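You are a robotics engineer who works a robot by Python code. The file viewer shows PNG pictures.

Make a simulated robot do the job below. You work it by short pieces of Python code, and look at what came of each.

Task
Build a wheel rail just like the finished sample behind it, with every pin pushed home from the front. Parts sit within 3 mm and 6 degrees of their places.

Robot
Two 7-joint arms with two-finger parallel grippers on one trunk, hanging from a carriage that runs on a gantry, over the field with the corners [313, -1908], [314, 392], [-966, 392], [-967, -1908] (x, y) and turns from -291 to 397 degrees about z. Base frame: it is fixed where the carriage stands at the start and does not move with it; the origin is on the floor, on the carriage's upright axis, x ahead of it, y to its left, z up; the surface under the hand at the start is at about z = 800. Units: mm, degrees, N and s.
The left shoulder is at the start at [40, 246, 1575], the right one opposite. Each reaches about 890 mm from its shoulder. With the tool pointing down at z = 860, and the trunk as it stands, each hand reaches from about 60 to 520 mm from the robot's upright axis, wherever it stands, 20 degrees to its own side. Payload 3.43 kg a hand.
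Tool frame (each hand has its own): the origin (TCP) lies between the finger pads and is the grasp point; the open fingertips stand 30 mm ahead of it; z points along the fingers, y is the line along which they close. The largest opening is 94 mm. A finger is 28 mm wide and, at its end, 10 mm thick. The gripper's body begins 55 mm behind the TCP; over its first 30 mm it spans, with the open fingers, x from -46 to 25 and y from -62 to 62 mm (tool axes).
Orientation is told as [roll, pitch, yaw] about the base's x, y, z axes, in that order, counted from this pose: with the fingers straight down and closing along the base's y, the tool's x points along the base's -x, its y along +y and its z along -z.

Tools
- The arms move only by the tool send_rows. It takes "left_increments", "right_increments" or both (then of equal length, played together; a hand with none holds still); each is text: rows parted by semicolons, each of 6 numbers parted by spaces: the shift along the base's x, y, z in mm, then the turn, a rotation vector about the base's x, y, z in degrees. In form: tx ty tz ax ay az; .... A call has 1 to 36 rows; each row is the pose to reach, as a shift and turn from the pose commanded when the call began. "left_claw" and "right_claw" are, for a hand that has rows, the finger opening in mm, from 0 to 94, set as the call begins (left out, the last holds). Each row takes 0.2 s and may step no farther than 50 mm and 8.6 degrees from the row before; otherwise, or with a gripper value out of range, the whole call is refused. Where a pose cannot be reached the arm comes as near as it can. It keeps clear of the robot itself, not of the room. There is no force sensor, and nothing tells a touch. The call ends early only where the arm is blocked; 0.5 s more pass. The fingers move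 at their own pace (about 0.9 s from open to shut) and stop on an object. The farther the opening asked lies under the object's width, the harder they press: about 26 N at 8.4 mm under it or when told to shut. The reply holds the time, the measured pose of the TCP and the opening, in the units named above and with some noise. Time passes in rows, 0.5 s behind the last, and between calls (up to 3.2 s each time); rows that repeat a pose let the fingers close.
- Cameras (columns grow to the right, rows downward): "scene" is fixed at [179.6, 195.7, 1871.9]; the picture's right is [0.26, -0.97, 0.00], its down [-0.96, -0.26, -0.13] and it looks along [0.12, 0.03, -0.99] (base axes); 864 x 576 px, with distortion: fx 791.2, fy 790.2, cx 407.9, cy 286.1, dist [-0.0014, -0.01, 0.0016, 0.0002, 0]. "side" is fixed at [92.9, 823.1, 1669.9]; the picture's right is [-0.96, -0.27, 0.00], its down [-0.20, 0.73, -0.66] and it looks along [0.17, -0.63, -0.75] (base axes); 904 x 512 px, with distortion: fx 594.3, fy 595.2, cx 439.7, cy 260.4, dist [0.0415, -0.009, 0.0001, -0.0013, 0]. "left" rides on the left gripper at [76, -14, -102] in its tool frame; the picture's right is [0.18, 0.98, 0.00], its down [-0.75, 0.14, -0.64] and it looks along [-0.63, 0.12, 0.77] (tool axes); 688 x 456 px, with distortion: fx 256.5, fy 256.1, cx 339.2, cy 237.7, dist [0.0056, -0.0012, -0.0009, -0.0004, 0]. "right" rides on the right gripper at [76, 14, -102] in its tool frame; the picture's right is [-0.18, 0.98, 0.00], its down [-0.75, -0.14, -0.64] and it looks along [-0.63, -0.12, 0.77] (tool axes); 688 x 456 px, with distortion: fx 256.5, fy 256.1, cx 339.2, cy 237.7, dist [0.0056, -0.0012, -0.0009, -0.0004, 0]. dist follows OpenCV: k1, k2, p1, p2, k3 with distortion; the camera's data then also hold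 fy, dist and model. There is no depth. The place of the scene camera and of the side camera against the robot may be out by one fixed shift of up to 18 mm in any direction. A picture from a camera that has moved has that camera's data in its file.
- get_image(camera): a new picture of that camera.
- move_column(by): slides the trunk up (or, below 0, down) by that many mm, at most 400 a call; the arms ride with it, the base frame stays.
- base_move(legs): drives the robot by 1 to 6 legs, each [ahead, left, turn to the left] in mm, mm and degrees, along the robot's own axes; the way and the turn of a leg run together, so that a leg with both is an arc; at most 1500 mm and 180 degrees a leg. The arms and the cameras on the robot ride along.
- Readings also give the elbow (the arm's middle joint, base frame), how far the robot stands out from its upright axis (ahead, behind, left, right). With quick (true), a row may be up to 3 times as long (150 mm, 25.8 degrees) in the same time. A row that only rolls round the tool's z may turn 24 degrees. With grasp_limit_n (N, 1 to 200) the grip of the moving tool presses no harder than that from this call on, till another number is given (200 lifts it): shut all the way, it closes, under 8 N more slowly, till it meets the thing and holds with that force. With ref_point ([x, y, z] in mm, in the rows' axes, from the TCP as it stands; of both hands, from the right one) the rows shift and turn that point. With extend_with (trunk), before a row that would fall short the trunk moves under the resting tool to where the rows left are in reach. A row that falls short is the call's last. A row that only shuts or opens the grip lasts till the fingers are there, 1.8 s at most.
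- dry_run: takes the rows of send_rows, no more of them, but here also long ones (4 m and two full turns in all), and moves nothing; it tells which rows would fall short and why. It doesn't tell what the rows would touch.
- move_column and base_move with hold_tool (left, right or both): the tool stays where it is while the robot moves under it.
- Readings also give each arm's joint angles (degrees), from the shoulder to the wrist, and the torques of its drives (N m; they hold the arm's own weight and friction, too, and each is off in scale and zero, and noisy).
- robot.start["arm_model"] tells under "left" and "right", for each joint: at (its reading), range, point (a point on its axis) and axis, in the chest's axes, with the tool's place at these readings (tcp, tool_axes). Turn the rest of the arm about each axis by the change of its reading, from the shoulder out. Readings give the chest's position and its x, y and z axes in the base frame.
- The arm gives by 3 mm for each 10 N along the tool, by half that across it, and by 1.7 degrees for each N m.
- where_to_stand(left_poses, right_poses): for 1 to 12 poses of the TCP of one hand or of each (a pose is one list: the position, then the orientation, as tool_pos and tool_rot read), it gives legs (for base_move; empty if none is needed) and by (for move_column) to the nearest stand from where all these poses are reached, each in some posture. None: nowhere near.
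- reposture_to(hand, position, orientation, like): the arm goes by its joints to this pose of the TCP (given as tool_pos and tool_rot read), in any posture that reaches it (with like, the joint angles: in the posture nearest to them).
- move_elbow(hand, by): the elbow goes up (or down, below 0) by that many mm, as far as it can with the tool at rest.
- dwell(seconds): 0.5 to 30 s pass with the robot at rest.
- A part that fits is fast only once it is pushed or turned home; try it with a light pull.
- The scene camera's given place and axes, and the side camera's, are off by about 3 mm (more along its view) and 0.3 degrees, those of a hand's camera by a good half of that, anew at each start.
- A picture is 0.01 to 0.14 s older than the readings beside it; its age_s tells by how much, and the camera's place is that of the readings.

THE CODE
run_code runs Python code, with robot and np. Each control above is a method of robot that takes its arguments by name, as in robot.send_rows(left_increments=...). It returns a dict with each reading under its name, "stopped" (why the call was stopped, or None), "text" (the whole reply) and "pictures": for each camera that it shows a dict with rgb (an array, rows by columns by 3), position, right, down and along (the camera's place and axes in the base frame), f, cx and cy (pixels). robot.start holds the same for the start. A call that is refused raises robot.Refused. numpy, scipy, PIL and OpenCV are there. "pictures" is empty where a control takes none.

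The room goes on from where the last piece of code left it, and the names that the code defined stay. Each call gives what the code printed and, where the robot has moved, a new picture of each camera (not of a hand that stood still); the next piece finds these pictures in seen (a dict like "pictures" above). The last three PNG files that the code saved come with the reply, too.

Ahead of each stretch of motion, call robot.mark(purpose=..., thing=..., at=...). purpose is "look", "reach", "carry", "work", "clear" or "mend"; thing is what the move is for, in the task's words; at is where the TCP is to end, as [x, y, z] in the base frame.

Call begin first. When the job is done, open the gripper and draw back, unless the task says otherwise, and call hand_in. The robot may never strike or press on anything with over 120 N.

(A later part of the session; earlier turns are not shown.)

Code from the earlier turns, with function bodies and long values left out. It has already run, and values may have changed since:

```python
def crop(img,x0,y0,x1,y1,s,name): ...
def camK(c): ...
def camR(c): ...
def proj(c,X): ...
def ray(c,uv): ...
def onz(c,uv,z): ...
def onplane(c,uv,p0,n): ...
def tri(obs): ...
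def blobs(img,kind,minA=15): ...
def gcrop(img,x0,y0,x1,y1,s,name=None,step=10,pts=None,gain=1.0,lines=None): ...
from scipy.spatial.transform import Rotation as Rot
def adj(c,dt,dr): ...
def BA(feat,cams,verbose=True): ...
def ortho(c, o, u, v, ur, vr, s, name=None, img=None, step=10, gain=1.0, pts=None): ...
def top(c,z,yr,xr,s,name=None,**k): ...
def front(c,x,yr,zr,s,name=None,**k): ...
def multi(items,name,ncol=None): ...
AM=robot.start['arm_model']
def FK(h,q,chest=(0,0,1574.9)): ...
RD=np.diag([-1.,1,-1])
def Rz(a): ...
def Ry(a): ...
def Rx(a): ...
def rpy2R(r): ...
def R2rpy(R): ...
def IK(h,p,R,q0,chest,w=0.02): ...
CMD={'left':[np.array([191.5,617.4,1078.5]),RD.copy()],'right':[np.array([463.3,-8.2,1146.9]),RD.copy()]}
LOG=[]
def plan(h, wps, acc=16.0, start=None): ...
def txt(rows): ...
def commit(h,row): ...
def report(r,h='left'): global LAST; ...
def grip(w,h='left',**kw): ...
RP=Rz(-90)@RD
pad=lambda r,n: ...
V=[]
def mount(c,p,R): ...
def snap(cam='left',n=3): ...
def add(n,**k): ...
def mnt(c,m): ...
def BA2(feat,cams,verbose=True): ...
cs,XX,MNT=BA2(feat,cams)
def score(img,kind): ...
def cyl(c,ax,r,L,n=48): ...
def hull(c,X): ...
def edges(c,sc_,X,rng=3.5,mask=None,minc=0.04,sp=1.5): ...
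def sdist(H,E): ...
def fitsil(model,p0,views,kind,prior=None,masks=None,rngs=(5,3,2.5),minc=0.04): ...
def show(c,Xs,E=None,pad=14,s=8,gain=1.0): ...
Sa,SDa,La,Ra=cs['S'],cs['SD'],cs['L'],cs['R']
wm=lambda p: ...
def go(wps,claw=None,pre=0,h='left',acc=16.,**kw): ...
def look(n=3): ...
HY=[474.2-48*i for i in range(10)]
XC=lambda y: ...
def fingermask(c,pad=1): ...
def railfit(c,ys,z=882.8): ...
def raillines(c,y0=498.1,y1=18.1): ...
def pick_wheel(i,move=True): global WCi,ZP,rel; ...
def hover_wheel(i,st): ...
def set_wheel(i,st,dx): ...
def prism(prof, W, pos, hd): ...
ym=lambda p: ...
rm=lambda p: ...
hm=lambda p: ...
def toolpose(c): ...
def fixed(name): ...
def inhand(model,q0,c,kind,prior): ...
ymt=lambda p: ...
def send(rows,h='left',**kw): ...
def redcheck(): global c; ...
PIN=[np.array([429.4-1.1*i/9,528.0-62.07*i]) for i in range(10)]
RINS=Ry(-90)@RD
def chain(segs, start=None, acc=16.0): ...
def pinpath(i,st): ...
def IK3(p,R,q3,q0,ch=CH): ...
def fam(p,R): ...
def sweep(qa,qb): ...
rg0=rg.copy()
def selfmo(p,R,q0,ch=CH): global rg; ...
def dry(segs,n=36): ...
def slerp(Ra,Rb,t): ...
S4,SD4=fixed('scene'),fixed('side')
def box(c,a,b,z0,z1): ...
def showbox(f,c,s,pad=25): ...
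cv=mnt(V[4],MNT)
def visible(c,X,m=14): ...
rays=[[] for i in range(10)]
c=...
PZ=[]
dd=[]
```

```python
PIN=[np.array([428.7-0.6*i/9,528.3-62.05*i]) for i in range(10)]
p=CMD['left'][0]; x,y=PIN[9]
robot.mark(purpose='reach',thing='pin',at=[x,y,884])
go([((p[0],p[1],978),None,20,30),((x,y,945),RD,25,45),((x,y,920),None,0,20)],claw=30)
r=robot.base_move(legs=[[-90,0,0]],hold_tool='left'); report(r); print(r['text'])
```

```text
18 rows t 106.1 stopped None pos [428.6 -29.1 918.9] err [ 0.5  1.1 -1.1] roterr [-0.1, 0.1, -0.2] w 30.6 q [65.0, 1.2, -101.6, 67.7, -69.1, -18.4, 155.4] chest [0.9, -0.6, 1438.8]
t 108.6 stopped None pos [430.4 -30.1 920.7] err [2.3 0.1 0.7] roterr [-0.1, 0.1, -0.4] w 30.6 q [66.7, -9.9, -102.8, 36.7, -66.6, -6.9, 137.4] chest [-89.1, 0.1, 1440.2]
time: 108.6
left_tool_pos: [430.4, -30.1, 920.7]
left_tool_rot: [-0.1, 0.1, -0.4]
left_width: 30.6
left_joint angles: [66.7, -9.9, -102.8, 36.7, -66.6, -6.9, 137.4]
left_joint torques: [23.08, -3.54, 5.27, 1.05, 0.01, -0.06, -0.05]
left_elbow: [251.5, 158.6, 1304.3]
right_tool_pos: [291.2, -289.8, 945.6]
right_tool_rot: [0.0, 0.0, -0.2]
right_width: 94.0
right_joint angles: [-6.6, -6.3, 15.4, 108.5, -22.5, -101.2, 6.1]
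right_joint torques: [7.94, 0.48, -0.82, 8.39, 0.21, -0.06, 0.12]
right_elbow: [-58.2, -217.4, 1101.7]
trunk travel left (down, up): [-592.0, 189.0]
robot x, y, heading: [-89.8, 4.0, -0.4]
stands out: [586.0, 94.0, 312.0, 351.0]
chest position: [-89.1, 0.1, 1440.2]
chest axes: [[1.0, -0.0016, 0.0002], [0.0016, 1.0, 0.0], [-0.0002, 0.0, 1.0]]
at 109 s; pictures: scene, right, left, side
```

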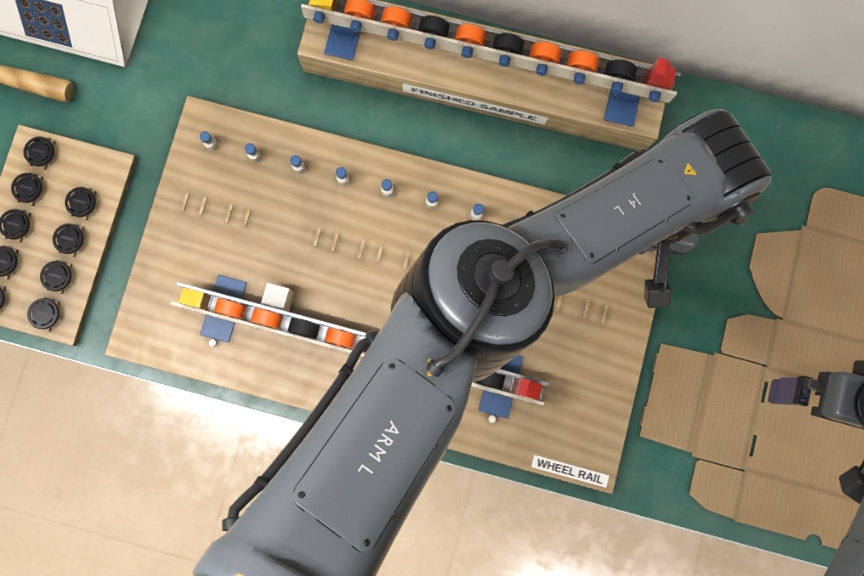

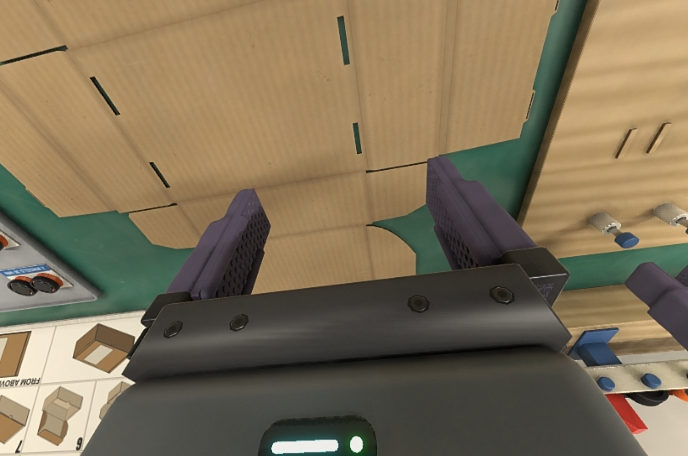

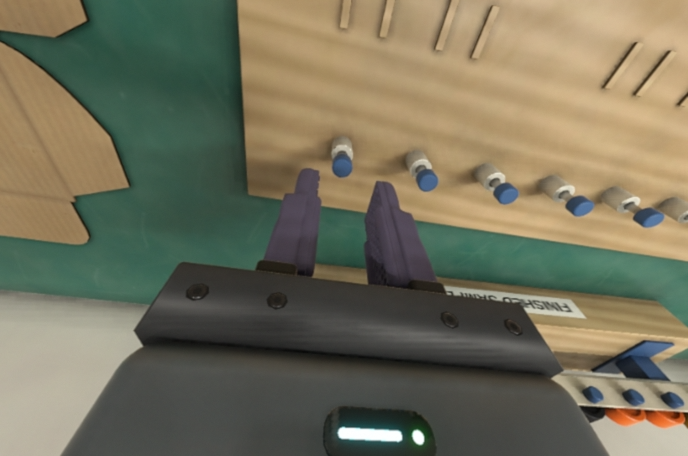

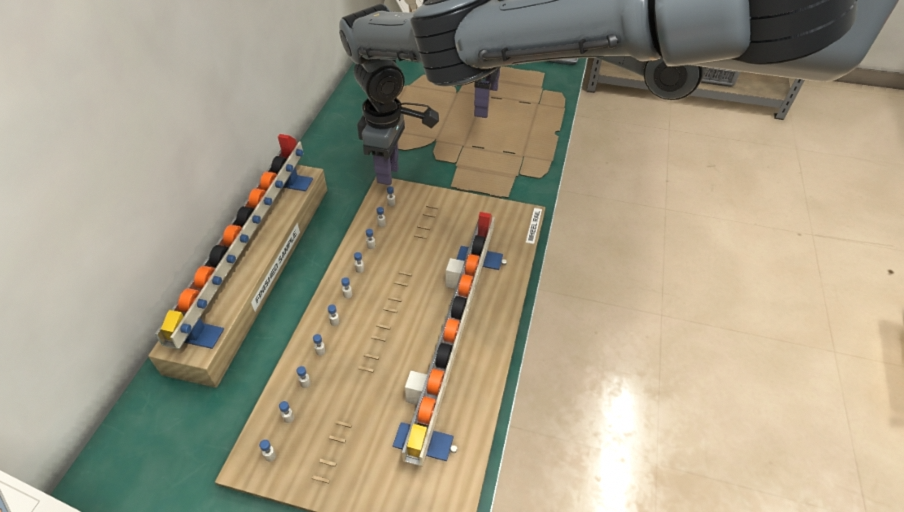

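```python
r=robot.move_elbow(hand='left',by=-140); report(r); print(r['left_elbow'], r['text'][:200])
def carry(i,st):
    x,y=PIN[i]; Y=HY[st]; up=22 if st==9 else 0; Ym=y+(Y-y)*.65
    return [((x,y,945),None,28,25),((250,Ym,975+up),Ry(-35)@RD,60,45),((136,Y,940+up),Ry(-65)@RD,40,45),((118,Y,876),RINS,10,35),((132,Y,875.5),None,0,10)]
x,y=PIN[9]
print(dry([[((x,y,884),None,0,14)],carry(9,9),[((171,HY[9],875.5),None,0,10)]]))
```

```text
t 111.2 stopped None pos [430.1 -30.2 920.6] err [ 2.  -0.   0.6] roterr [-0.1, 0.1, -0.4] w 30.6 q [30.0, -12.1, -24.4, 53.8, -31.9, -85.2, 58.5] chest [-89.3, 0.1, 1439.7]
[140.5, 163.5, 1168.5] time: 111.2
left_tool_pos: [430.1, -30.2, 920.6]
left_tool_rot: [-0.1, 0.1, -0.4]
left_width: 30.6
left_joint angles: [30.0, -12.1, -24.4, 53.8, -31.9, -85.2, 58.5]
left_joint torques: [18.99, -7.53, 
(30, 'left hand would fall short: row 18, 19, 20, 21, 22, 23, 24, 25, 26, 27, 28, 29, 30 (row 18: joint 3, 6 at its end (1 is at the shoulder); short by 6.0 mm and 2.0 degrees; another posture of the arm reaches the last pose; with extend_with the robot looks for a place from which the rows are in reach) @ [145.  40. 961.]')
at 111 s; pictures: scene, side
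```

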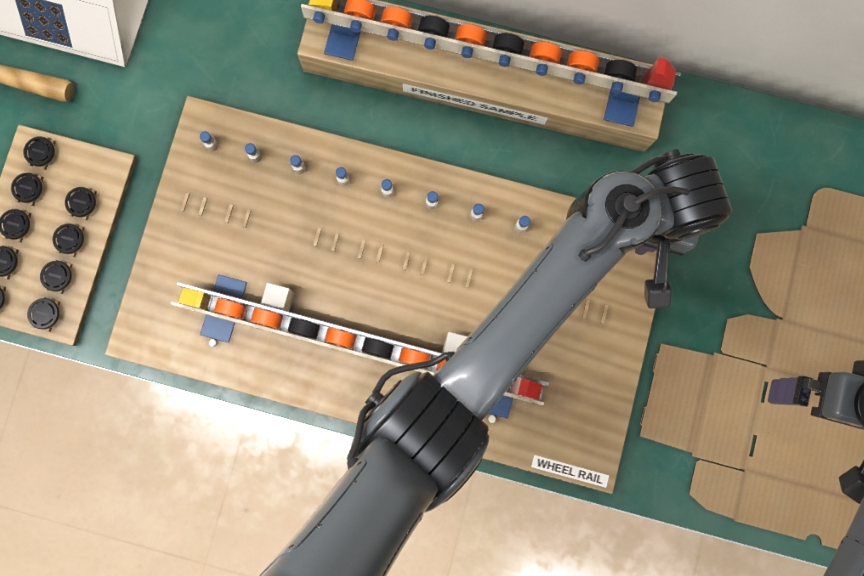

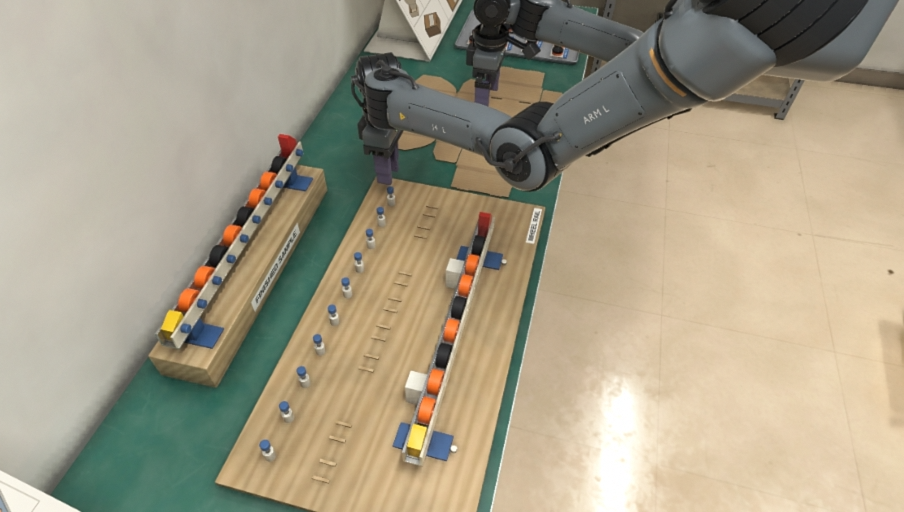

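```python
def carry(i,st,a=30,b=55,x2=375,z1=940):
    x,y=PIN[i]; Y=HY[st]; up=15 if st==9 else 0; f=lambda t:y+(Y-y)*t
    return [((x,y,z1),None,24,25),((x2,f(.2),965),Ry(-a)@RD,50,45),((250,f(.65),975+up),Ry(-b)@RD,60,45),((134,Y,940+up),Ry(-75)@RD,40,45),((118,Y,876),RINS,10,35),((132,Y,875.5),None,0,10)]
for kw in[dict(),dict(a=40,b=62),dict(a=30,b=60,x2=410),dict(a=45,b=65,x2=400),dict(a=20,b=50)]:
    print(kw,dry([[((x,y,884),None,0,14)],carry(9,9,**kw),[((171,HY[9],875.5),None,0,10)]]))
```

```text
{} (30, 'left hand would fall short: row 19, 20, 21, 22, 23, 24, 25, 26, 27, 28, 29, 30 (row 19: joint 3, 6 at its end (1 is at the shoulder); short by 17.0 mm and 3.0 degrees; another posture of the arm reaches the last pose; with extend_with the robot looks for a place from which the rows are in reach) @ [167.  35. 965.]')
{'a': 40, 'b': 62} (31, 'left hand would fall short: row 20, 21, 22, 23, 24, 25, 26, 27, 28, 29, 30, 31 (row 20: joint 3, 6 at its end (1 is at the shoulder); short by 25.0 mm and 3.0 degrees; another posture of the arm reaches the last pose; with extend_with the robot looks for a place from which the rows are in reach) @ [170.  34. 966.]')
{'a': 30, 'b': 60, 'x2': 410} (31, 'left hand would fall short: row 20, 21, 22, 23, 24, 25, 26, 27, 28, 29, 30, 31 (row 20: joint 3, 6 at its end (1 is at the shoulder); short by 23.0 mm and 3.0 degrees; another posture of the arm reaches the last pose; with extend_with the robot looks for a place from which the rows are in reach) @ [167.  35. 965.]')
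{'a': 45, 'b': 65, 'x2': 400} (32, 'left hand would fall short: row 21, 22, 23, 24, 25, 26, 27, 28, 29, 30, 31, 32 (row 21: joint 3, 6 at its end (1 is at the shoulder); short by 28.0 mm and 3.0 degrees; another posture of the arm reaches the last pose; with extend_with the robot looks for a place from which the rows are in reach) @ [170.  34. 966.]')
{'a': 20, 'b': 50} (30, 'left hand would fall short: row 19, 20, 21, 22, 23, 24, 25, 26, 27, 28, 29, 30 (row 19: joint 3, 6 at its end (1 is at the shoulder); short by 15.0 mm and 4.0 degrees; another posture of the arm reaches the last pose; with extend_with the robot looks for a place from which the rows are in reach) @ [160.  36. 963.]')
at 111 s; pictures: scene, side
```

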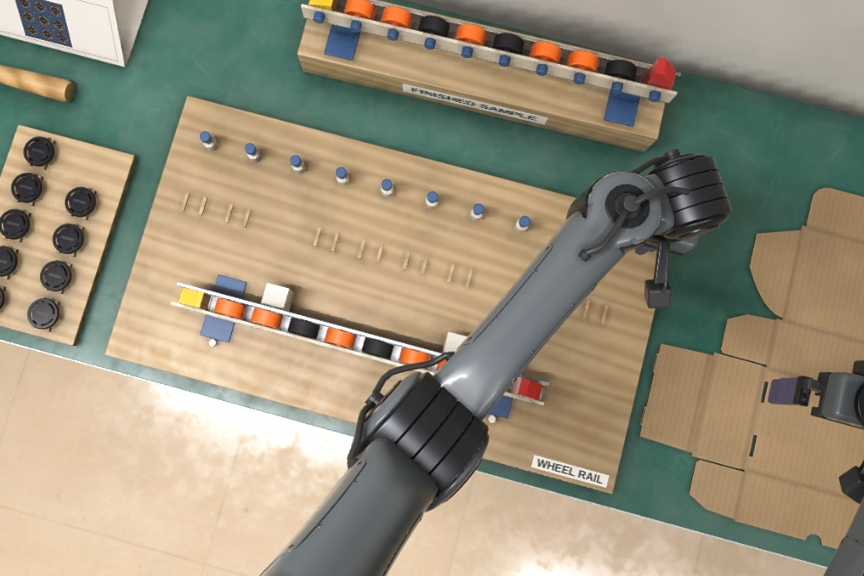

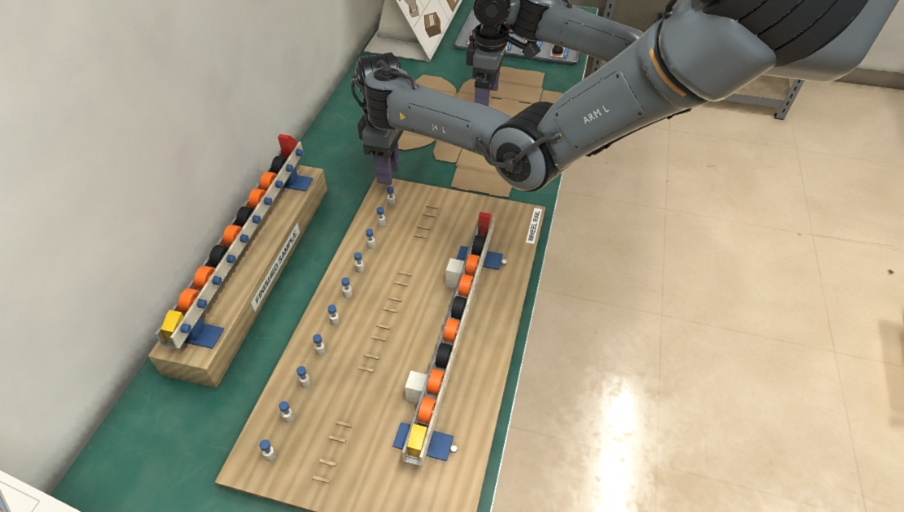

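```python
def Jac(q,ch):
    m=AM['left']; R=np.eye(3); t=np.zeros(3); ax=[];pt=[]
    for i in range(7):
        p=np.array(m['point'][i]);a=np.array(m['axis'][i]);a=a/np.linalg.norm(a)
        pt.append(R@p+t); ax.append(R@a)
        Ri=Rot.from_rotvec(a*np.radians(q[i]-m['at'][i])).as_matrix(); t=R@(p-Ri@p)+t; R=R@Ri
    P=R@np.array(m['tcp'])+t; Q=R@np.array(m['tool_axes']).T
    J=np.array([np.r_[np.cross(a,P-p),a*300] for a,p in zip(ax,pt)]).T*np.pi/180
    return P+ch,Q,J
mid=rg0.mean(1);half=(rg0[:,1]-rg0[:,0])/2
def track(q,poses,ch,k=0.,pw=1):
    out=[];q=np.array(q,float)
    for P,R in poses:
        for it in range(4):
            p,Q,J=Jac(q,ch); e=np.r_[P-p,Rot.from_matrix(R@Q.T).as_rotvec()*300]
            Jp=J.T@np.linalg.inv(J@J.T+1e-3*np.eye(6)); dq=Jp@e
            if it==0 and k:
                s=(q-mid)/half; dq+=(np.eye(7)-Jp@J)@(-k*np.sign(s)*np.abs(s)**pw)
            q=q+dq
        out.append(q.copy())
    return np.array(out)
def poses_of(rows,st): return [(st[0]+r[:3],Rot.from_rotvec(np.radians(r[3:])).as_matrix()@st[1]) for r in rows]
CH=np.array([-89.3,0.1,1440.])
rows=chain([[((x,y,884),None,0,14)],carry(9,9)])
Q=track(LAST['left_joint angles'],poses_of(rows,CMD['left']),CH)
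for r,q in list(zip(rows,Q))[::2]: print((CMD['left'][0]+r[:3]).round(0),q.round(0))
print('logged moves against least-motion tracking')
for a,b in zip(LOG[3:30],LOG[4:31]):
    if np.linalg.norm(a[1]-b[1])>20 and np.allclose(a[2],b[2]):
        ps=[(a[1]+(b[1]-a[1])*t+[0,0,(50*np.sin(np.pi*t) if np.linalg.norm(a[1]-b[1])>60 else 0)],a[2]) for t in np.linspace(0,1,21)[1:]]
        print(np.array(b[0]['left_joint angles']).round(0),track(a[0]['left_joint angles'],ps,np.array([0,0,1440.]))[-1].round(0))
print(dry([carry(9,9)[1:],[((171,HY[9],875.5),None,0,10)]]))
```

```text
[428. -30. 913.] [ 30. -12. -26.  53. -31. -84.  59.]
[428. -30. 890.] [ 31. -12. -28.  47. -29. -79.  58.]
[428. -30. 894.] [ 31. -12. -28.  48. -29. -80.  58.]
[426. -29. 937.] [ 28. -12. -24.  60. -33. -88.  60.]
[408. -25. 949.] [ 22.  -5. -34.  75. -32. -86.  66.]
[384. -18. 960.] [ 23.   9. -52.  89. -24. -81.  76.]
[348.  -9. 970.] [ 32.  20. -77. 100. -10. -80.  88.]
[291.   6. 981.] [  56.   20. -117.  110.    8.  -88.  107.]
[228.  21. 981.] [  68.    3. -144.  113.   14. -104.  130.]
[167.  35. 965.] [  62.  -10. -156.  108.   13. -119.  144.]
[131.  42. 933.] [  52.  -16. -165.   96.   11. -127.  150.]
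[120.  42. 886.] [  40.  -18. -171.   77.    9. -128.  154.]
[132.  42. 876.] [  39.  -18. -172.   73.    8. -126.  154.]
logged moves against least-motion tracking
[-36.  77.  -6. 119. -56. -28.  16.] [  -7.  -23.   59.  121.  -35.  -99. -117.]
[-31.  71. -11. 114. -55. -31.  10.] [-31.  71. -11. 114. -55. -31.  11.]
[  4.  58. -25.  85. -66. -30.  -3.] [  2.  56. -22.  85. -68. -32.  -4.]
[ -7.  68. -34. 125. -68. -41.  33.] [-13.  64. -25. 125. -73. -43.  31.]
[ -8.  65. -35. 120. -63. -43.  26.] [ -8.  65. -35. 120. -63. -43.  26.]
[ 18.  54. -48.  96. -66. -36.  18.] [ 11.  50. -37.  95. -71. -40.  15.]
[  9.  81. -56. 124. -53. -32.  28.] [  1.  80. -47. 124. -54. -33.  27.]
[  7.  78. -58. 119. -48. -33.  23.] [  8.  77. -58. 119. -48. -33.  23.]
[ 28.  51. -64.  98. -66. -37.  30.] [ 24.  49. -58.  97. -69. -40.  28.]
[ 31.  67. -78. 128. -65. -42.  48.] [ 20.  66. -65. 127. -69. -43.  46.]
[ 29.  65. -79. 122. -58. -43.  42.] [ 29.  65. -79. 122. -58. -43.  41.]
[ 51.  35. -94.  97. -64. -34.  55.] [ 39.  35. -78.  95. -71. -41.  49.]
[  54.   56. -104.  128.  -64.  -42.   64.] [ 48.  57. -97. 128. -67. -43.  63.]
[  51.   55. -104.  123.  -58.  -43.   57.] [  51.   55. -105.  123.  -57.  -43.   57.]
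[  54.   44. -100.  100.  -58.  -30.   49.] [  55.   44. -100.   99.  -58.  -30.   49.]
[  57.   45. -107.  127.  -69.  -43.   77.] [  53.   46. -103.  126.  -71.  -43.   76.]
[  53.   45. -107.  121.  -63.  -44.   70.] [  54.   44. -108.  121.  -62.  -44.   70.]
(24, 'left hand would fall short: row 13, 14, 15, 16, 17, 18, 19, 20, 21, 22, 23, 24 (row 13: joint 3, 6 at its end (1 is at the shoulder); short by 18.0 mm and 3.0 degrees; another posture of the arm reaches the last pose; with extend_with the robot looks for a place from which the rows are in reach) @ [164.  36. 964.]')
at 111 s; pictures: scene, side
```

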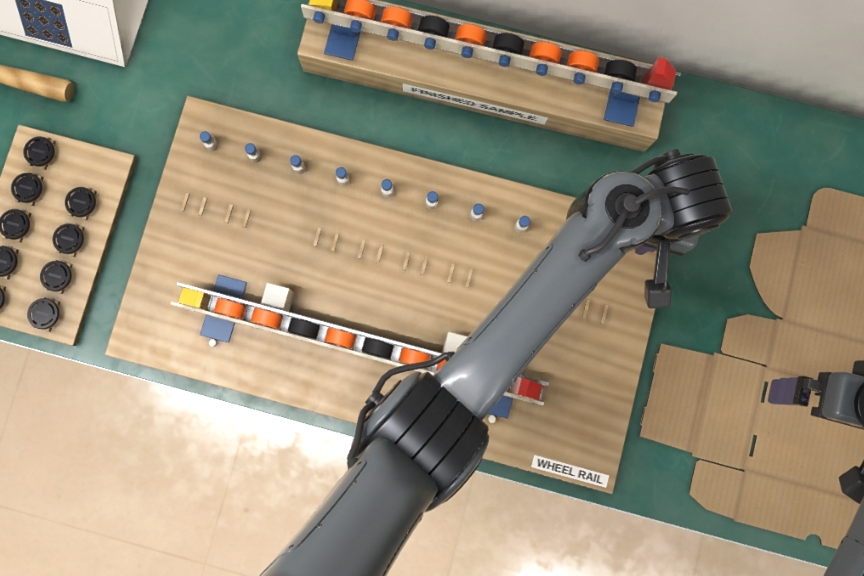

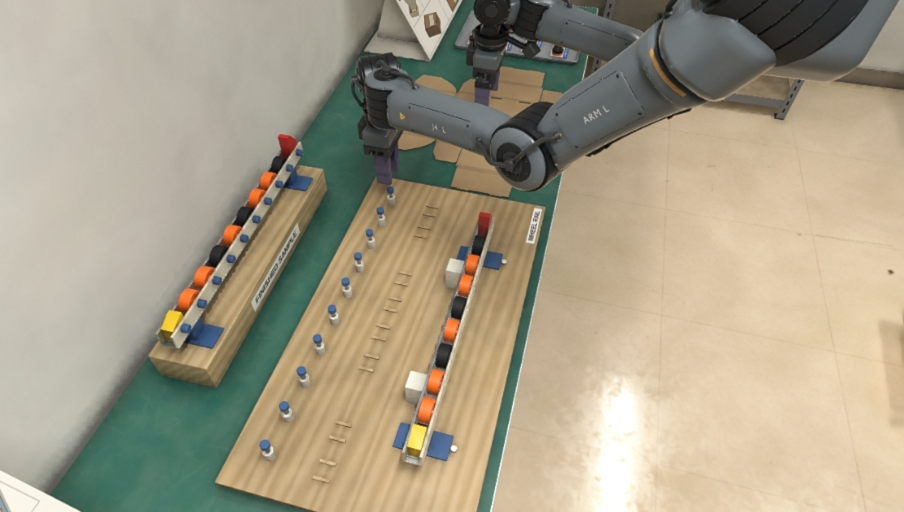

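```python
_P=np.array(AM['left']['point']);_A=np.array(AM['left']['axis']);_A/=np.linalg.norm(_A,axis=1)[:,None];_AT=np.array(AM['left']['at'])
_K=np.array([[[0,-a[2],a[1]],[a[2],0,-a[0]],[-a[1],a[0],0]] for a in _A]);_K2=_K@_K;_T=np.array(AM['left']['tcp']);_TA=np.array(AM['left']['tool_axes']).T;I3=np.eye(3)
def Jac(q,ch):
    d=np.radians(q-_AT); Rs=I3+np.sin(d)[:,None,None]*_K+(1-np.cos(d))[:,None,None]*_K2
    R=I3;t=np.zeros(3);ax=np.empty((7,3));pt=np.empty((7,3))
    for i in range(7):
        pt[i]=R@_P[i]+t; ax[i]=R@_A[i]; R=R@Rs[i]; t=pt[i]-R@_P[i]
    P=R@_T+t
    return P+ch,R@_TA,np.vstack([np.cross(ax,P-pt).T,ax.T*300])*np.pi/180
def rv(R): 
    v=np.array([R[2,1]-R[1,2],R[0,2]-R[2,0],R[1,0]-R[0,1]])/2; s=np.linalg.norm(v); return v*(np.arcsin(min(s,1))/s if s>1e-9 else 1)
def track(q,poses,ch,k=0.,m0=25.,mode=0):
    out=[];q=np.array(q,float)
    for P,R in poses:
        for it in range(3):
            p,Q,J=Jac(q,ch); e=np.r_[P-p,rv(R@Q.T)*300]
            Jp=J.T@np.linalg.inv(J@J.T+1e-3*np.eye(6)); dq=Jp@e
            if it==0 and k:
                g=np.clip(1-(q-rg0[:,0])/m0,0,None)-np.clip(1-(rg0[:,1]-q)/m0,0,None)
                g=g*k*(1 if mode==0 else np.linalg.norm(dq)/10); dq+=g-Jp@(J@g)
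            q=q+dq
        out.append(q.copy())
    return np.array(out)
moves=[]
for a,b in zip(LOG[3:],LOG[4:]):
    if np.allclose(a[2],b[2]) and np.linalg.norm(a[1]-b[1])>20 and b[0]['time']<75:
        p,t=a[1],b[1]
        if abs(t[2]-877)<1 and t[0]>300: w=[((p[0],p[1],948),None,16,30),((t[0],t[1],935),None,40,45),((t[0],t[1],893),None,5,30),(t,None,0,14)]
        elif abs(t[2]-946)<.1: w=[((p[0],p[1],962),None,45,40),((t[0],t[1],962),None,15,45),(t,None,0,15)]
        else: w=[(t,None,0,9)]
        if b[0]['time']>13: moves.append((a[0]['left_joint angles'],poses_of(plan('left',w,start=[p,a[2]]),[p,a[2]]),np.array(b[0]['left_joint angles'])))
print(len(moves))
for mode in(0,1):
  for m0 in(15,20,25,30,45):
    res=[]
    for k in(0,1,2,4,8,16):
        res.append(np.sqrt(np.mean([np.sum((track(q,ps,np.array([0,0,1440.]),k,m0,mode)[-1]-qe)**2) for q,ps,qe in moves])))
    print(mode,m0,np.array(res))
```

```text
22
0 15 [9.6 8.9 8.3 7.2 5.4 2.9]
0 20 [9.6 8.7 7.8 6.2 4.1 4.3]
0 25 [9.6 8.5 7.4 5.8 4.6 7.9]
0 30 [ 9.6  8.3  7.2  5.5  5.4 10. ]
0 45 [ 9.6  8.1  6.9  4.9  4.9 10.5]
1 15 [9.6 9.1 8.7 7.8 6.4 4.1]
1 20 [9.6 8.9 8.3 7.2 5.3 3.6]
1 25 [9.6 8.8 8.1 6.7 4.9 5.3]
1 30 [9.6 8.7 7.9 6.5 4.9 6.6]
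1 45 [9.6 8.6 7.7 6.1 4.1 6.2]
at 111 s; pictures: none, as the robot has not moved
```

```python
import time
for m0 in(12,14,16,18):
    print(m0,np.array([np.sqrt(np.mean([np.sum((track(q,ps,np.array([0,0,1440.]),k,m0,0)[-1]-qe)**2) for q,ps,qe in moves])) for k in(10,14,18,22,26)]))
def Rw(th,tilt,roll): return Rx(tilt)@Ry(-th)@RD@Rz(roll)
def carry(i,st,z=np.zeros(9)):
    x,y=PIN[i]; Y=HY[st]; up=15 if st==9 else 0; f=lambda t:y+(Y-y)*t
    return [((x,y,938),None,22,25),((375,f(.2)+z[6],962),Rz(z[0])@Ry(-22)@Rz(-z[0]+z[3])@RD,50,45),((250,f(.65)+z[7],972+up),Rz(z[1])@Ry(-50)@Rz(-z[1]+z[4])@RD,60,45),
            ((134,Y+z[8],938+up),Rz(z[2])@Ry(-75)@Rz(-z[2]+z[5])@RD,40,45),((118,Y,876),RINS,10,35),((132,Y,875.5),None,0,10)]
def evalpath(q0,st,w,models=((16,15),)):
    rows=plan('left',w,start=st); ps=poses_of(rows,st)
    return rows,[track(q0,ps,CH,k,m) for k,m in models]
st0=[np.array([*PIN[9],884.]),RD]
q0=track(LAST['left_joint angles'],poses_of(plan('left',[(st0[0],None,0,14)]),CMD['left']),CH,16,15)[-1]; print(q0)
t0=time.time()
for z0 in(-60,-40,-20,0,20,40,60):
  for z1 in (-30,-15,0,15,30):
    z=np.zeros(9);z[0]=z0;z[1]=z1;z[2]=z1/3
    rows,(Q,)=evalpath(q0,st0,carry(9,9,z)); print(z0,z1,len(rows),Q[-1].round(0),np.abs(np.diff(Q,axis=0)).max().round(0))
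print(time.time()-t0)
```

```text
12 [6.2 5.3 4.5 3.8 3.2]
14 [5.1 3.9 2.9 2.1 1.6]
16 [4.2 3.  2.4 2.3 2.6]
18 [3.7 3.  3.3 3.9 4.8]
[ 32.1 -11.6 -28.6  45.4 -28.8 -77.3  58.4]
-60 -30 23 [-22.  -2. -58.  56.  75.  36.  33.] 22.0
-60 -15 23 [-20.  -2. -62.  54.  79.  33.  36.] 31.0
-60 0 22 [  37.  -11. -158.   72.  -19. -127.  173.] 31.0
-60 15 23 [  37.  -11. -158.   72.  -19. -127.  174.] 21.0
-60 30 25 [  37.  -11. -157.   72.  -20. -127.  174.] 15.0
-40 -30 23 [-21.  -2. -60.  56.  77.  35.  34.] 22.0
-40 -15 22 [-20.  -1. -63.  54.  80.  32.  37.] 48.0
-40 0 22 [  37.  -11. -158.   72.  -19. -127.  173.] 28.0
-40 15 23 [  37.  -11. -158.   72.  -20. -127.  174.] 20.0
-40 30 24 [  37.  -11. -157.   72.  -20. -127.  174.] 14.0
-20 -30 23 [-20.  -2. -62.  54.  79.  33.  36.] 25.0
-20 -15 22 [  37.  -11. -158.   72.  -19. -127.  173.] 34.0
-20 0 21 [  37.  -11. -158.   72.  -19. -127.  173.] 27.0
-20 15 22 [  37.  -11. -158.   72.  -20. -127.  174.] 19.0
-20 30 24 [  37.  -11. -157.   72.  -20. -127.  174.] 13.0
0 -30 23 [-19.  -1. -64.  53.  80.  31.  37.] 29.0
0 -15 22 [  37.  -11. -158.   72.  -19. -127.  173.] 28.0
0 0 21 [  37.  -11. -158.   72.  -19. -127.  174.] 23.0
0 15 22 [  37.  -11. -157.   72.  -20. -127.  174.] 16.0
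0 30 23 [  37.  -11. -157.   72.  -20. -127.  174.] 12.0
20 -30 24 [-19.  -1. -64.  54.  80.  31.  37.] 33.0
20 -15 22 [  37.  -11. -158.   72.  -19. -127.  173.] 25.0
20 0 21 [  37.  -11. -157.   72.  -20. -127.  174.] 20.0
20 15 22 [  37.  -11. -157.   72.  -20. -127.  174.] 14.0
20 30 23 [  36.  -11. -157.   72.  -20. -127.  174.] 11.0
40 -30 24 [-19.  -1. -65.  53.  81.  31.  37.] 41.0
40 -15 23 [  37.  -11. -158.   72.  -19. -127.  174.] 23.0
40 0 22 [  37.  -11. -157.   72.  -20. -127.  174.] 17.0
40 15 22 [  36.  -11. -157.   72.  -20. -127.  174.] 13.0
40 30 23 [  36.  -11. -157.   72.  -20. -127.  174.] 10.0
60 -30 25 [-19.  -1. -64.  53.  81.  31.  37.] 40.0
60 -15 23 [  37.  -11. -158.   72.  -19. -127.  173.] 24.0
60 0 22 [  37.  -11. -157.   72.  -20. -127.  174.] 17.0
60 15 23 [  36.  -11. -157.   72.  -20. -127.  174.] 12.0
60 30 23 [  36.  -11. -157.   72.  -20. -127.  174.] 11.0
1.2673842906951904
at 111 s; pictures: none, as the robot has not moved
```

```python
for k in(26,30,36):print(k,[round(np.sqrt(np.mean([np.sum((track(q,ps,np.array([0,0,1440.]),k,m0,0)[-1]-qe)**2) for q,ps,qe in moves])),2) for m0 in(13.5,14.3,15)])
def rpf(th,hd,roll): return Rz(hd)@Ry(-th)@Rz(-hd+roll)@RD
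def carry(i,st,z=np.zeros(9)):
    x,y=PIN[i]; Y=HY[st]; up=15 if st==9 else 0; f=lambda t:y+(Y-y)*t
    return [((x,y,938),None,22,25),((370,f(.2)+z[6],955),rpf(22,z[0],z[3]),50,45),((250,f(.65)+z[7],965+up),rpf(50,z[1],z[4]),60,45),
            ((134,Y+z[8],932+up),rpf(76,z[2],z[5]),36,45),((119,Y,876),RINS,10,35),((132,Y,875.5),None,0,10)]
def back(st,i,z=np.zeros(9)):
    x,y=PIN[i]; Y=HY[st]; up=15 if st==9 else 0; f=lambda t:y+(Y-y)*t
    return [((140,Y,875.5),None,12,25),((150,Y+z[8],925+up),rpf(76,z[2],z[5]),30,45),((260,f(.65)+z[7],950+up),rpf(48,z[1],z[4]),60,45),((385,f(.15)+z[6],940),rpf(15,z[0],z[3]),40,45),((x,y,922),RD,12,40),((x,y,901),None,0,20)]
def cost(z,fn,q0,st,ch,goal):
    w=fn(z); rows=plan('left',w,start=st); ps=poses_of(rows,st); Q=np.vstack([q0,track(q0,ps,ch,28,14.3)])
    d=np.abs(np.diff(Q,axis=0)); lim=np.clip(10-np.minimum(Q-rg0[:,0],rg0[:,1]-Q),0,None)
    cam=np.clip(-98-Q[:,5],0,None)
    return (np.sum((z/np.array([30,20,10,20,20,10,30,30,15]))**2)+0.5*len(rows)+np.sum(d**2)/400+np.sum(np.clip(d-18,0,None)**2)/10+np.sum(lim**2)/5+np.sum(cam**2)/20
            +((Q[-1,4]-goal)/12)**2+(Q[-1,6]/40)**2),Q,rows
def optimise(fn,q0,st,ch,goal,n=12,pop=24,seed=0):
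    g=np.random.default_rng(seed); mu=np.zeros(9); sd=np.array([30,20,8,15,15,6,20,25,8.]); best=(cost(mu,fn,q0,st,ch,goal)[0],mu)
    for it in range(n):
        Z=mu+sd*g.standard_normal((pop,9)); C=np.array([cost(z,fn,q0,st,ch,goal)[0] for z in Z]); o=np.argsort(C)[:6]
        if C[o[0]]<best[0]: best=(C[o[0]],Z[o[0]])
        mu=Z[o].mean(0); sd=0.6*Z[o].std(0)+0.35*sd
    return best[1]
t0=time.time(); q=q0.copy()
for i in(9,8,7):
    st=[np.array([*PIN[i],884.]),RD]; fn=lambda z:carry(i,i,z); z=optimise(fn,q,st,CH,20); C,Q,rows=cost(z,fn,q,st,CH,20)
    print('carry',i,z.round(0),round(C),len(rows),Q[-1].round(0),np.abs(np.diff(Q,axis=0)).max().round(0),Q.min(0).round(0),Q.max(0).round(0))
    st=[np.array([170,HY[i],875.5]),RINS]; q=track(Q[-1],[(np.array([xx,HY[i],875.5]),RINS) for xx in np.linspace(134,170,12)],CH,28,14.3)[-1]; print('  home',q.round(0))
    fn=lambda z:back(i,i-1,z); z=optimise(fn,q,st,CH,10); C,Q,rows=cost(z,fn,q,st,CH,10)
    print('back',i,z.round(0),round(C),len(rows),Q[-1].round(0),np.abs(np.diff(Q,axis=0)).max().round(0),Q.min(0).round(0),Q.max(0).round(0))
    q=track(Q[-1],[(np.array([*PIN[i-1],zz]),RD) for zz in(895,888,884,884)],CH,28,14.3)[-1]
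print(time.time()-t0)
```

```text
26 [np.float64(1.88), np.float64(1.55), np.float64(1.75)]
30 [np.float64(1.47), np.float64(1.45), np.float64(1.98)]
36 [np.float64(1.25), np.float64(1.79), np.float64(2.59)]
carry 9 [-53. -50.  -7.   0.   9.   2.   9.  17.  -3.] 33 25 [-37.  -9. -27.  71.  28.  54.  -1.] 13.0 [-49. -12. -33.  45. -44. -88.  -2.] [ 32.   7. -14. 120.  28.  55.  63.]
  home [-33.  -9. -27.  71.  29.  50.  -0.]
back 9 [-28. -27.  -2.  -2.   2.  -1.   7.   4.   2.] 21 22 [ 22. -11. -24.  62.  19. -86.   8.] 13.0 [-45. -11. -35.  62.   8. -90.  -8.] [ 22.   0. -23. 117.  30.  51.   9.]
carry 8 [-32. -21.   0.  -1.   5.   1.  -3.   1.   0.] 20 22 [-39.  -5. -24.  76.  25.  52.   1.] 13.0 [-49. -12. -28.  59.   8. -92.  -5.] [ 22.   0. -21. 119.  26.  53.  10.]
  home [-35.  -5. -23.  76.  25.  48.   1.]
back 8 [-21. -18.  -1.  -7.   3.  -1.   5.   4.  -0.] 18 22 [ 18.  -7. -19.  69.  15. -89.   5.] 14.0 [-47.  -7. -28.  69.   9. -92.  -5.] [ 18.   2. -19. 117.  25.  50.   5.]
carry 7 [-23. -11.  -1.  -3.   1.  -0.   0.   4.   1.] 18 21 [-40.  -1. -21.  79.  25.  50.   5.] 13.0 [-51.  -7. -25.  66.  13. -93.  -2.] [ 19.   6. -18. 120.  25.  51.   5.]
  home [-37.  -1. -21.  79.  24.  47.   5.]
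back 7 [-13.  -8.  -1.   0.   5.  -0.   2.   6.   2.] 17 21 [ 16.  -4. -12.  73.  12. -90.   1.] 13.0 [-48.  -4. -24.  73.  12. -92.  -1.] [ 16.   6. -12. 118.  25.  48.   5.]
49.79327869415283
at 111 s; pictures: none, as the robot has not moved
```

```python
def pinfit(c,i):
    q,E,e=fitsil(hm,[*PIN[i],860.3,6.68,8.5],[c],'blue',prior=[8,8,.05,.05,.05],rngs=(7,4,2.5))
    tp,tR=toolpose(c); return q,tR.T@(q[:3]-tp),e,len(E[0])
c=look(); q,T,e,n=pinfit(c,9); tp,tR=toolpose(c); print(q,T,e,n,'tool',tp,R2rpy(tR))
d=q[:3]-tp; p=CMD['left'][0]; print(d)
assert e<.3 and np.abs(d[:2]).max()<5
robot.mark(purpose='reach',thing='pin',at=[*PIN[9],884])
t=np.array([p[0]+d[0],p[1]+d[1],883.8])
go([((t[0],t[1],905),None,6,14),(t,None,0,10)],claw=26)
c=look(); q,T,e,n=pinfit(c,9); print(q,T,e,n); CP0=c
show(c,[hm(q)],s=12,pad=28); gcrop(c['rgb'],305,140,395,225,11,'r4.png',lines=[np.vstack([hull(c,hm(q))]*2)]);
```

```text
[427.5 -31.7 860.3   6.4   8.5] [ 3.4 -0.9 59.6] 0.21659288265309123 41 tool [431.2 -30.7 919.9] [-0.1  0.3 -0.3]
[ -3.7  -1.  -59.6]
4 rows t 112.4 stopped None pos [427.2 -30.6 882.5] err [ 2.8  0.5 -1.3] roterr [-0.1, 0.2, -0.4] w 26.2 q [31.5, -11.6, -28.1, 46.4, -28.5, -78.1, 57.5] chest [-89.4, 0.1, 1439.7]
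[427.1 -30.8 860.3   6.6   8.5] [-0.4 -0.8 24.3] 0.050853703401356254 45
at 112 s; pictures: scene, left, side, r4.png
```

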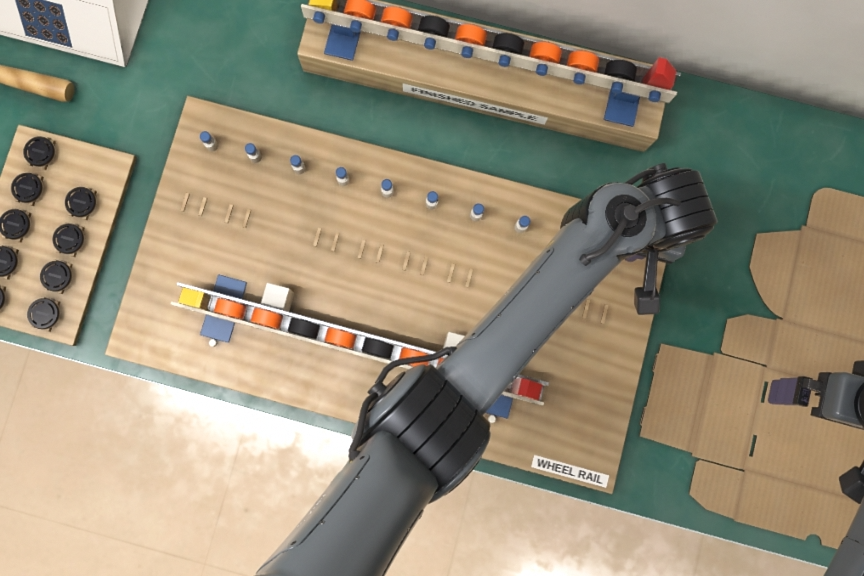

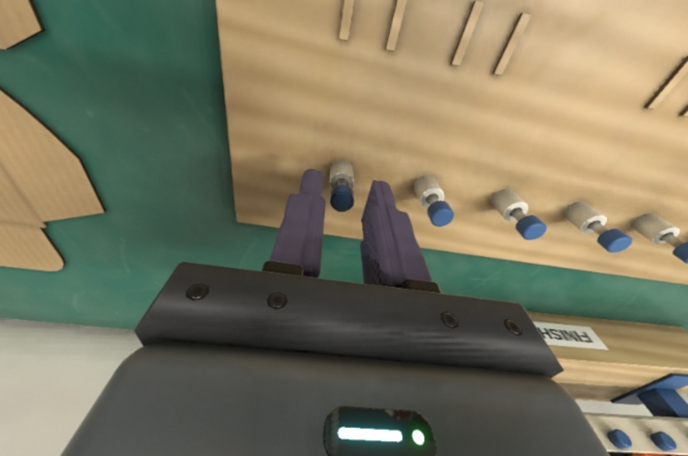

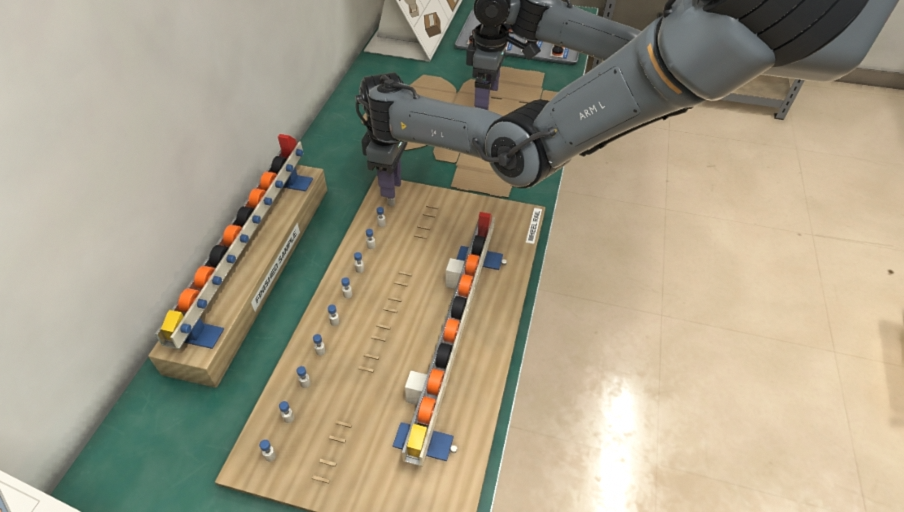

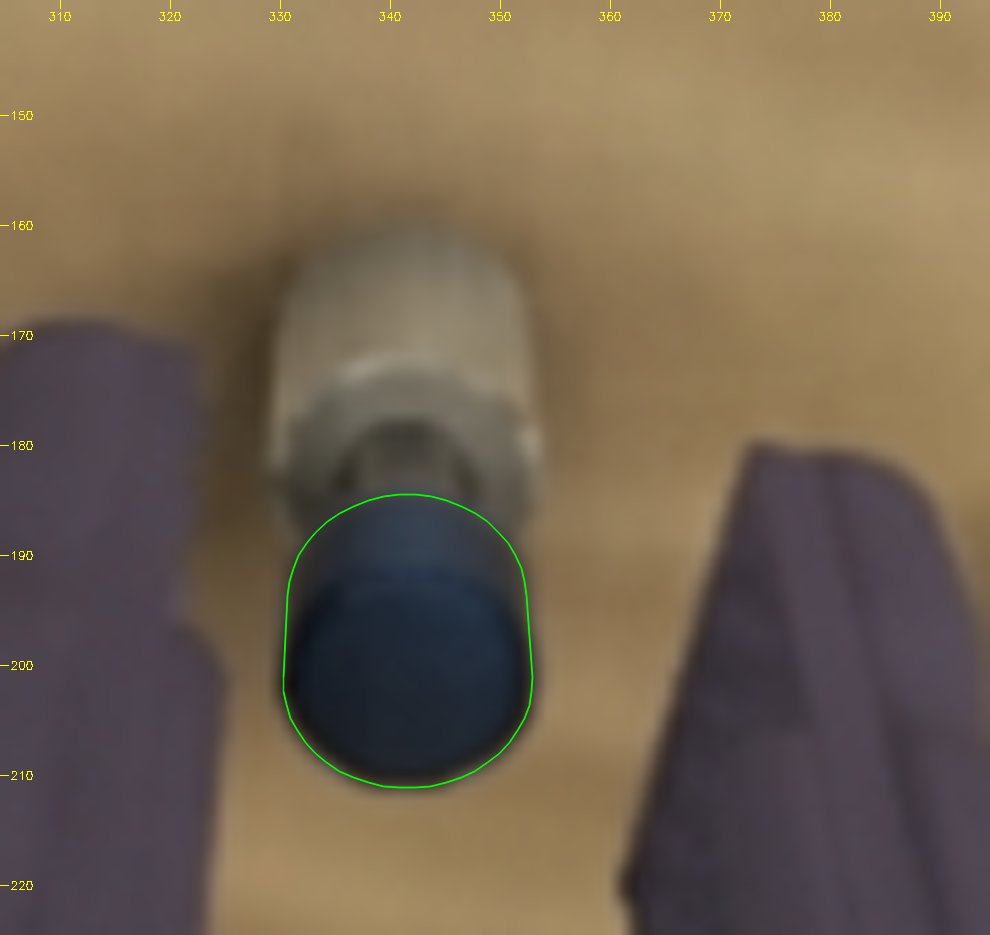

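```python
CMD['left'][0]=CMD['left'][0]+[2.4,0.1,0]; CMD['left'][1]=Rz(-0.25)@CMD['left'][1]
r=grip(0,grasp_limit_n=200); assert 11.5<r['left_width']<14.5
CP1=look()
HZ=875.3
def carry(i,st,z=np.zeros(9),xe=131.):
    x,y=CMD['left'][0][:2]; Y=HY[st]; up=15 if st==9 else 0; f=lambda t:y+(Y-y)*t
    return [((x,y,940),None,22,22),((370,f(.2)+z[6],958),rpf(22,z[0],z[3]),50,45),((250,f(.65)+z[7],965+up),rpf(50,z[1],z[4]),60,45),
            ((132,Y+z[8],932+up),rpf(76,z[2],z[5]),36,45),((117,Y,HZ+.5),RINS,9,35),((xe,Y,HZ),None,0,8)]
def clearance(rows,st,pin=True):
    # smallest gap of pin tip, fingertips, body and camera to rail, pins and table
    pts=[(0,0,68 if pin else 30),(0,0,48 if pin else 30)]+[(a,b,30) for a in(-14,14) for b in(-24,24)]+[(a,b,-55) for a in(-46,25) for b in(-62,62)]+[(77+a,-16+b,-103+d) for a in(-10,24) for b in(-14,14) for d in(-28,9)]
    boxes=[((203,15,800),(234,502,895)),((205,25,800),(232,60,919)),((97,-900,700),(900,900,805)),((117,-110,800),(490,585,822))]
    ps=poses_of(rows,st); best=1e9
    for (Pa,Ra_),(Pb,Rb_) in zip(ps[:-1],ps[1:]):
        for t in(0,.5):
            X=(Pa*(1-t)+Pb*t)+np.array(pts,float)@slerp(Ra_,Rb_,t).T
            if X[0,2]<884 and X[0,0]>150 and abs(Ra_[2,2])<.1: X=X[2:]
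            if X[0,0]>410: X=X[2:]
            for lo,hi in boxes: best=min(best,np.linalg.norm(np.maximum(0,np.maximum(np.array(lo)-X,X-np.array(hi))),axis=1).min())
    return best
def steer(fn,goal,**k):
    q=np.array(LAST['left_joint angles']); ch=np.array([-89.3,0.1,LAST['chest position'][2]]); st=[CMD['left'][0].copy(),CMD['left'][1].copy()]
    z=optimise(fn,q,st,ch,goal,**k); C,Q,rows=cost(z,fn,q,st,ch,goal); cl=clearance(rows,st,'carry' in fn.__code__.co_names)
    print('steer',z.round(0),round(C),len(rows),'expect',Q[-1].round(0),'step',np.abs(np.diff(Q,axis=0)).max().round(0),'clear',round(cl))
    assert C<45 and cl>10
    return fn(z)
w=steer(lambda z:carry(9,9,z,128.),20)
robot.mark(purpose='carry',thing='pin',at=[171,HY[9],HZ])
go(w)
c=look(); CP2=c
multi([gcrop(CP1['rgb'],305,140,395,225,8),gcrop(c['rgb'],295,110,395,225,8)],'r4.png')
```

```text
t 113.1 stopped None pos [427.3 -30.6 882.6] err [ 0.5  0.4 -1.2] roterr [-0.1, 0.2, -0.15] w 12.6 q [31.5, -11.6, -28.1, 46.4, -28.5, -78.1, 57.5] chest [-89.4, 0.1, 1439.7]
steer [-52. -51.  -5.  -1.   8.   2.   7.   9.  -3.] 33 25 expect [-37.  -9. -28.  71.  29.  54.   0.] step 13.0 clear 8
Traceback (most recent call last):
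  File "code66", line 28, in <module>
    w=steer(lambda z:carry(9,9,z,128.),20)
  File "code66", line 26, in steer
    assert C<45 and cl>10
           ^^^^^^^^^^^^^^
AssertionError
at 113 s; pictures: scene, left, side
```

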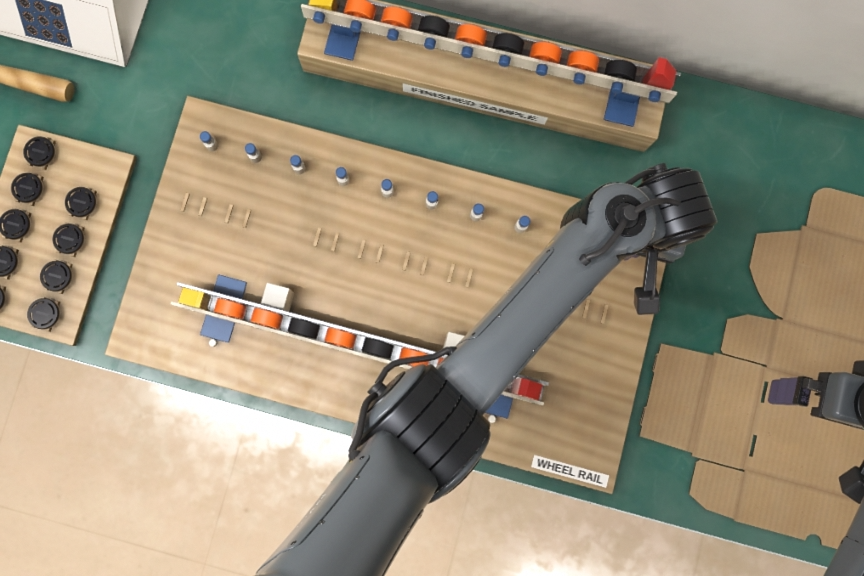

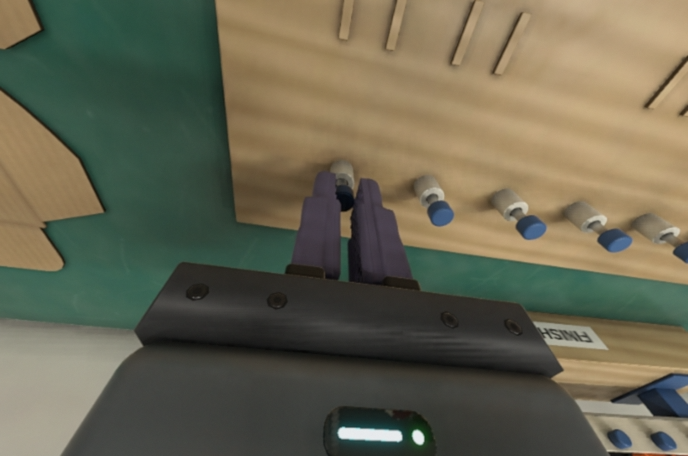

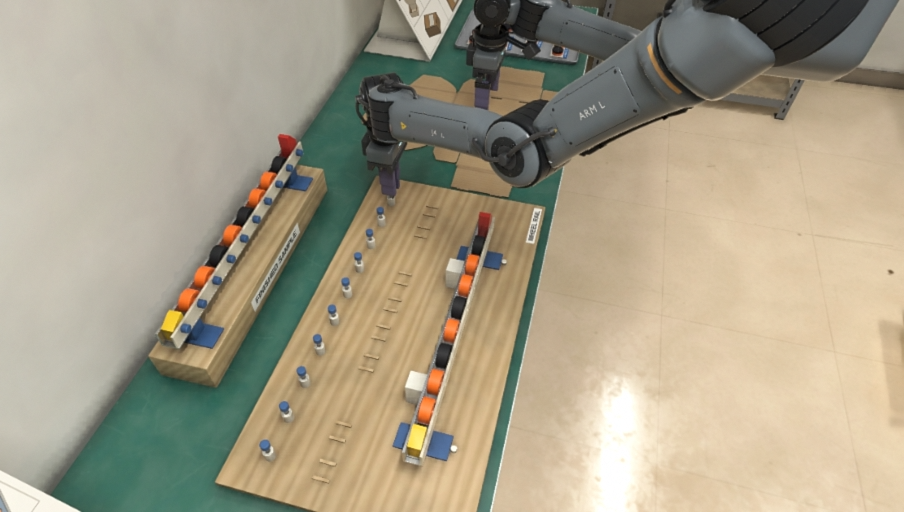

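```python
UP=lambda st:27 if st==9 else 12 if st==8 else 4
def carry(i,st,z=np.zeros(9),xe=131.):
    x,y=CMD['left'][0][:2]; Y=HY[st]; up=UP(st); f=lambda t:y+(Y-y)*t
    return [((x,y,940),None,22,22),((370,f(.2)+z[6],960),rpf(22,z[0],z[3]),50,45),((250,f(.65)+z[7],965+up),rpf(50,z[1],z[4]),60,45),
            ((128,Y+z[8],932+up),rpf(76,z[2],z[5]),36,45),((117,Y,HZ+.5),RINS,9,35),((xe,Y,HZ),None,0,8)]
w=steer(lambda z:carry(9,9,z,128.),20)
robot.mark(purpose='carry',thing='pin',at=[171,HY[9],HZ])
go(w)
c=look(); CP2=c
multi([gcrop(CP1['rgb'],305,140,395,225,8),gcrop(c['rgb'],295,110,395,225,8)],'r4.png')
```

```text
steer [-51. -48.  -8.   3.  10.   4.   8.  27.  -0.] 33 25 expect [-37.  -9. -27.  71.  28.  54.  -1.] step 13.0 clear 14
25 rows t 118.9 stopped None pos [130.3  42.3 875.9] err [2.3 0.1 0.6] roterr [-0.1, 0.38, -0.3] w 12.5 q [-34.3, -6.1, -35.4, 69.1, 42.7, 50.5, 9.7] chest [-89.3, 0.1, 1439.9]
at 119 s; pictures: scene, left, side, r4.png
```

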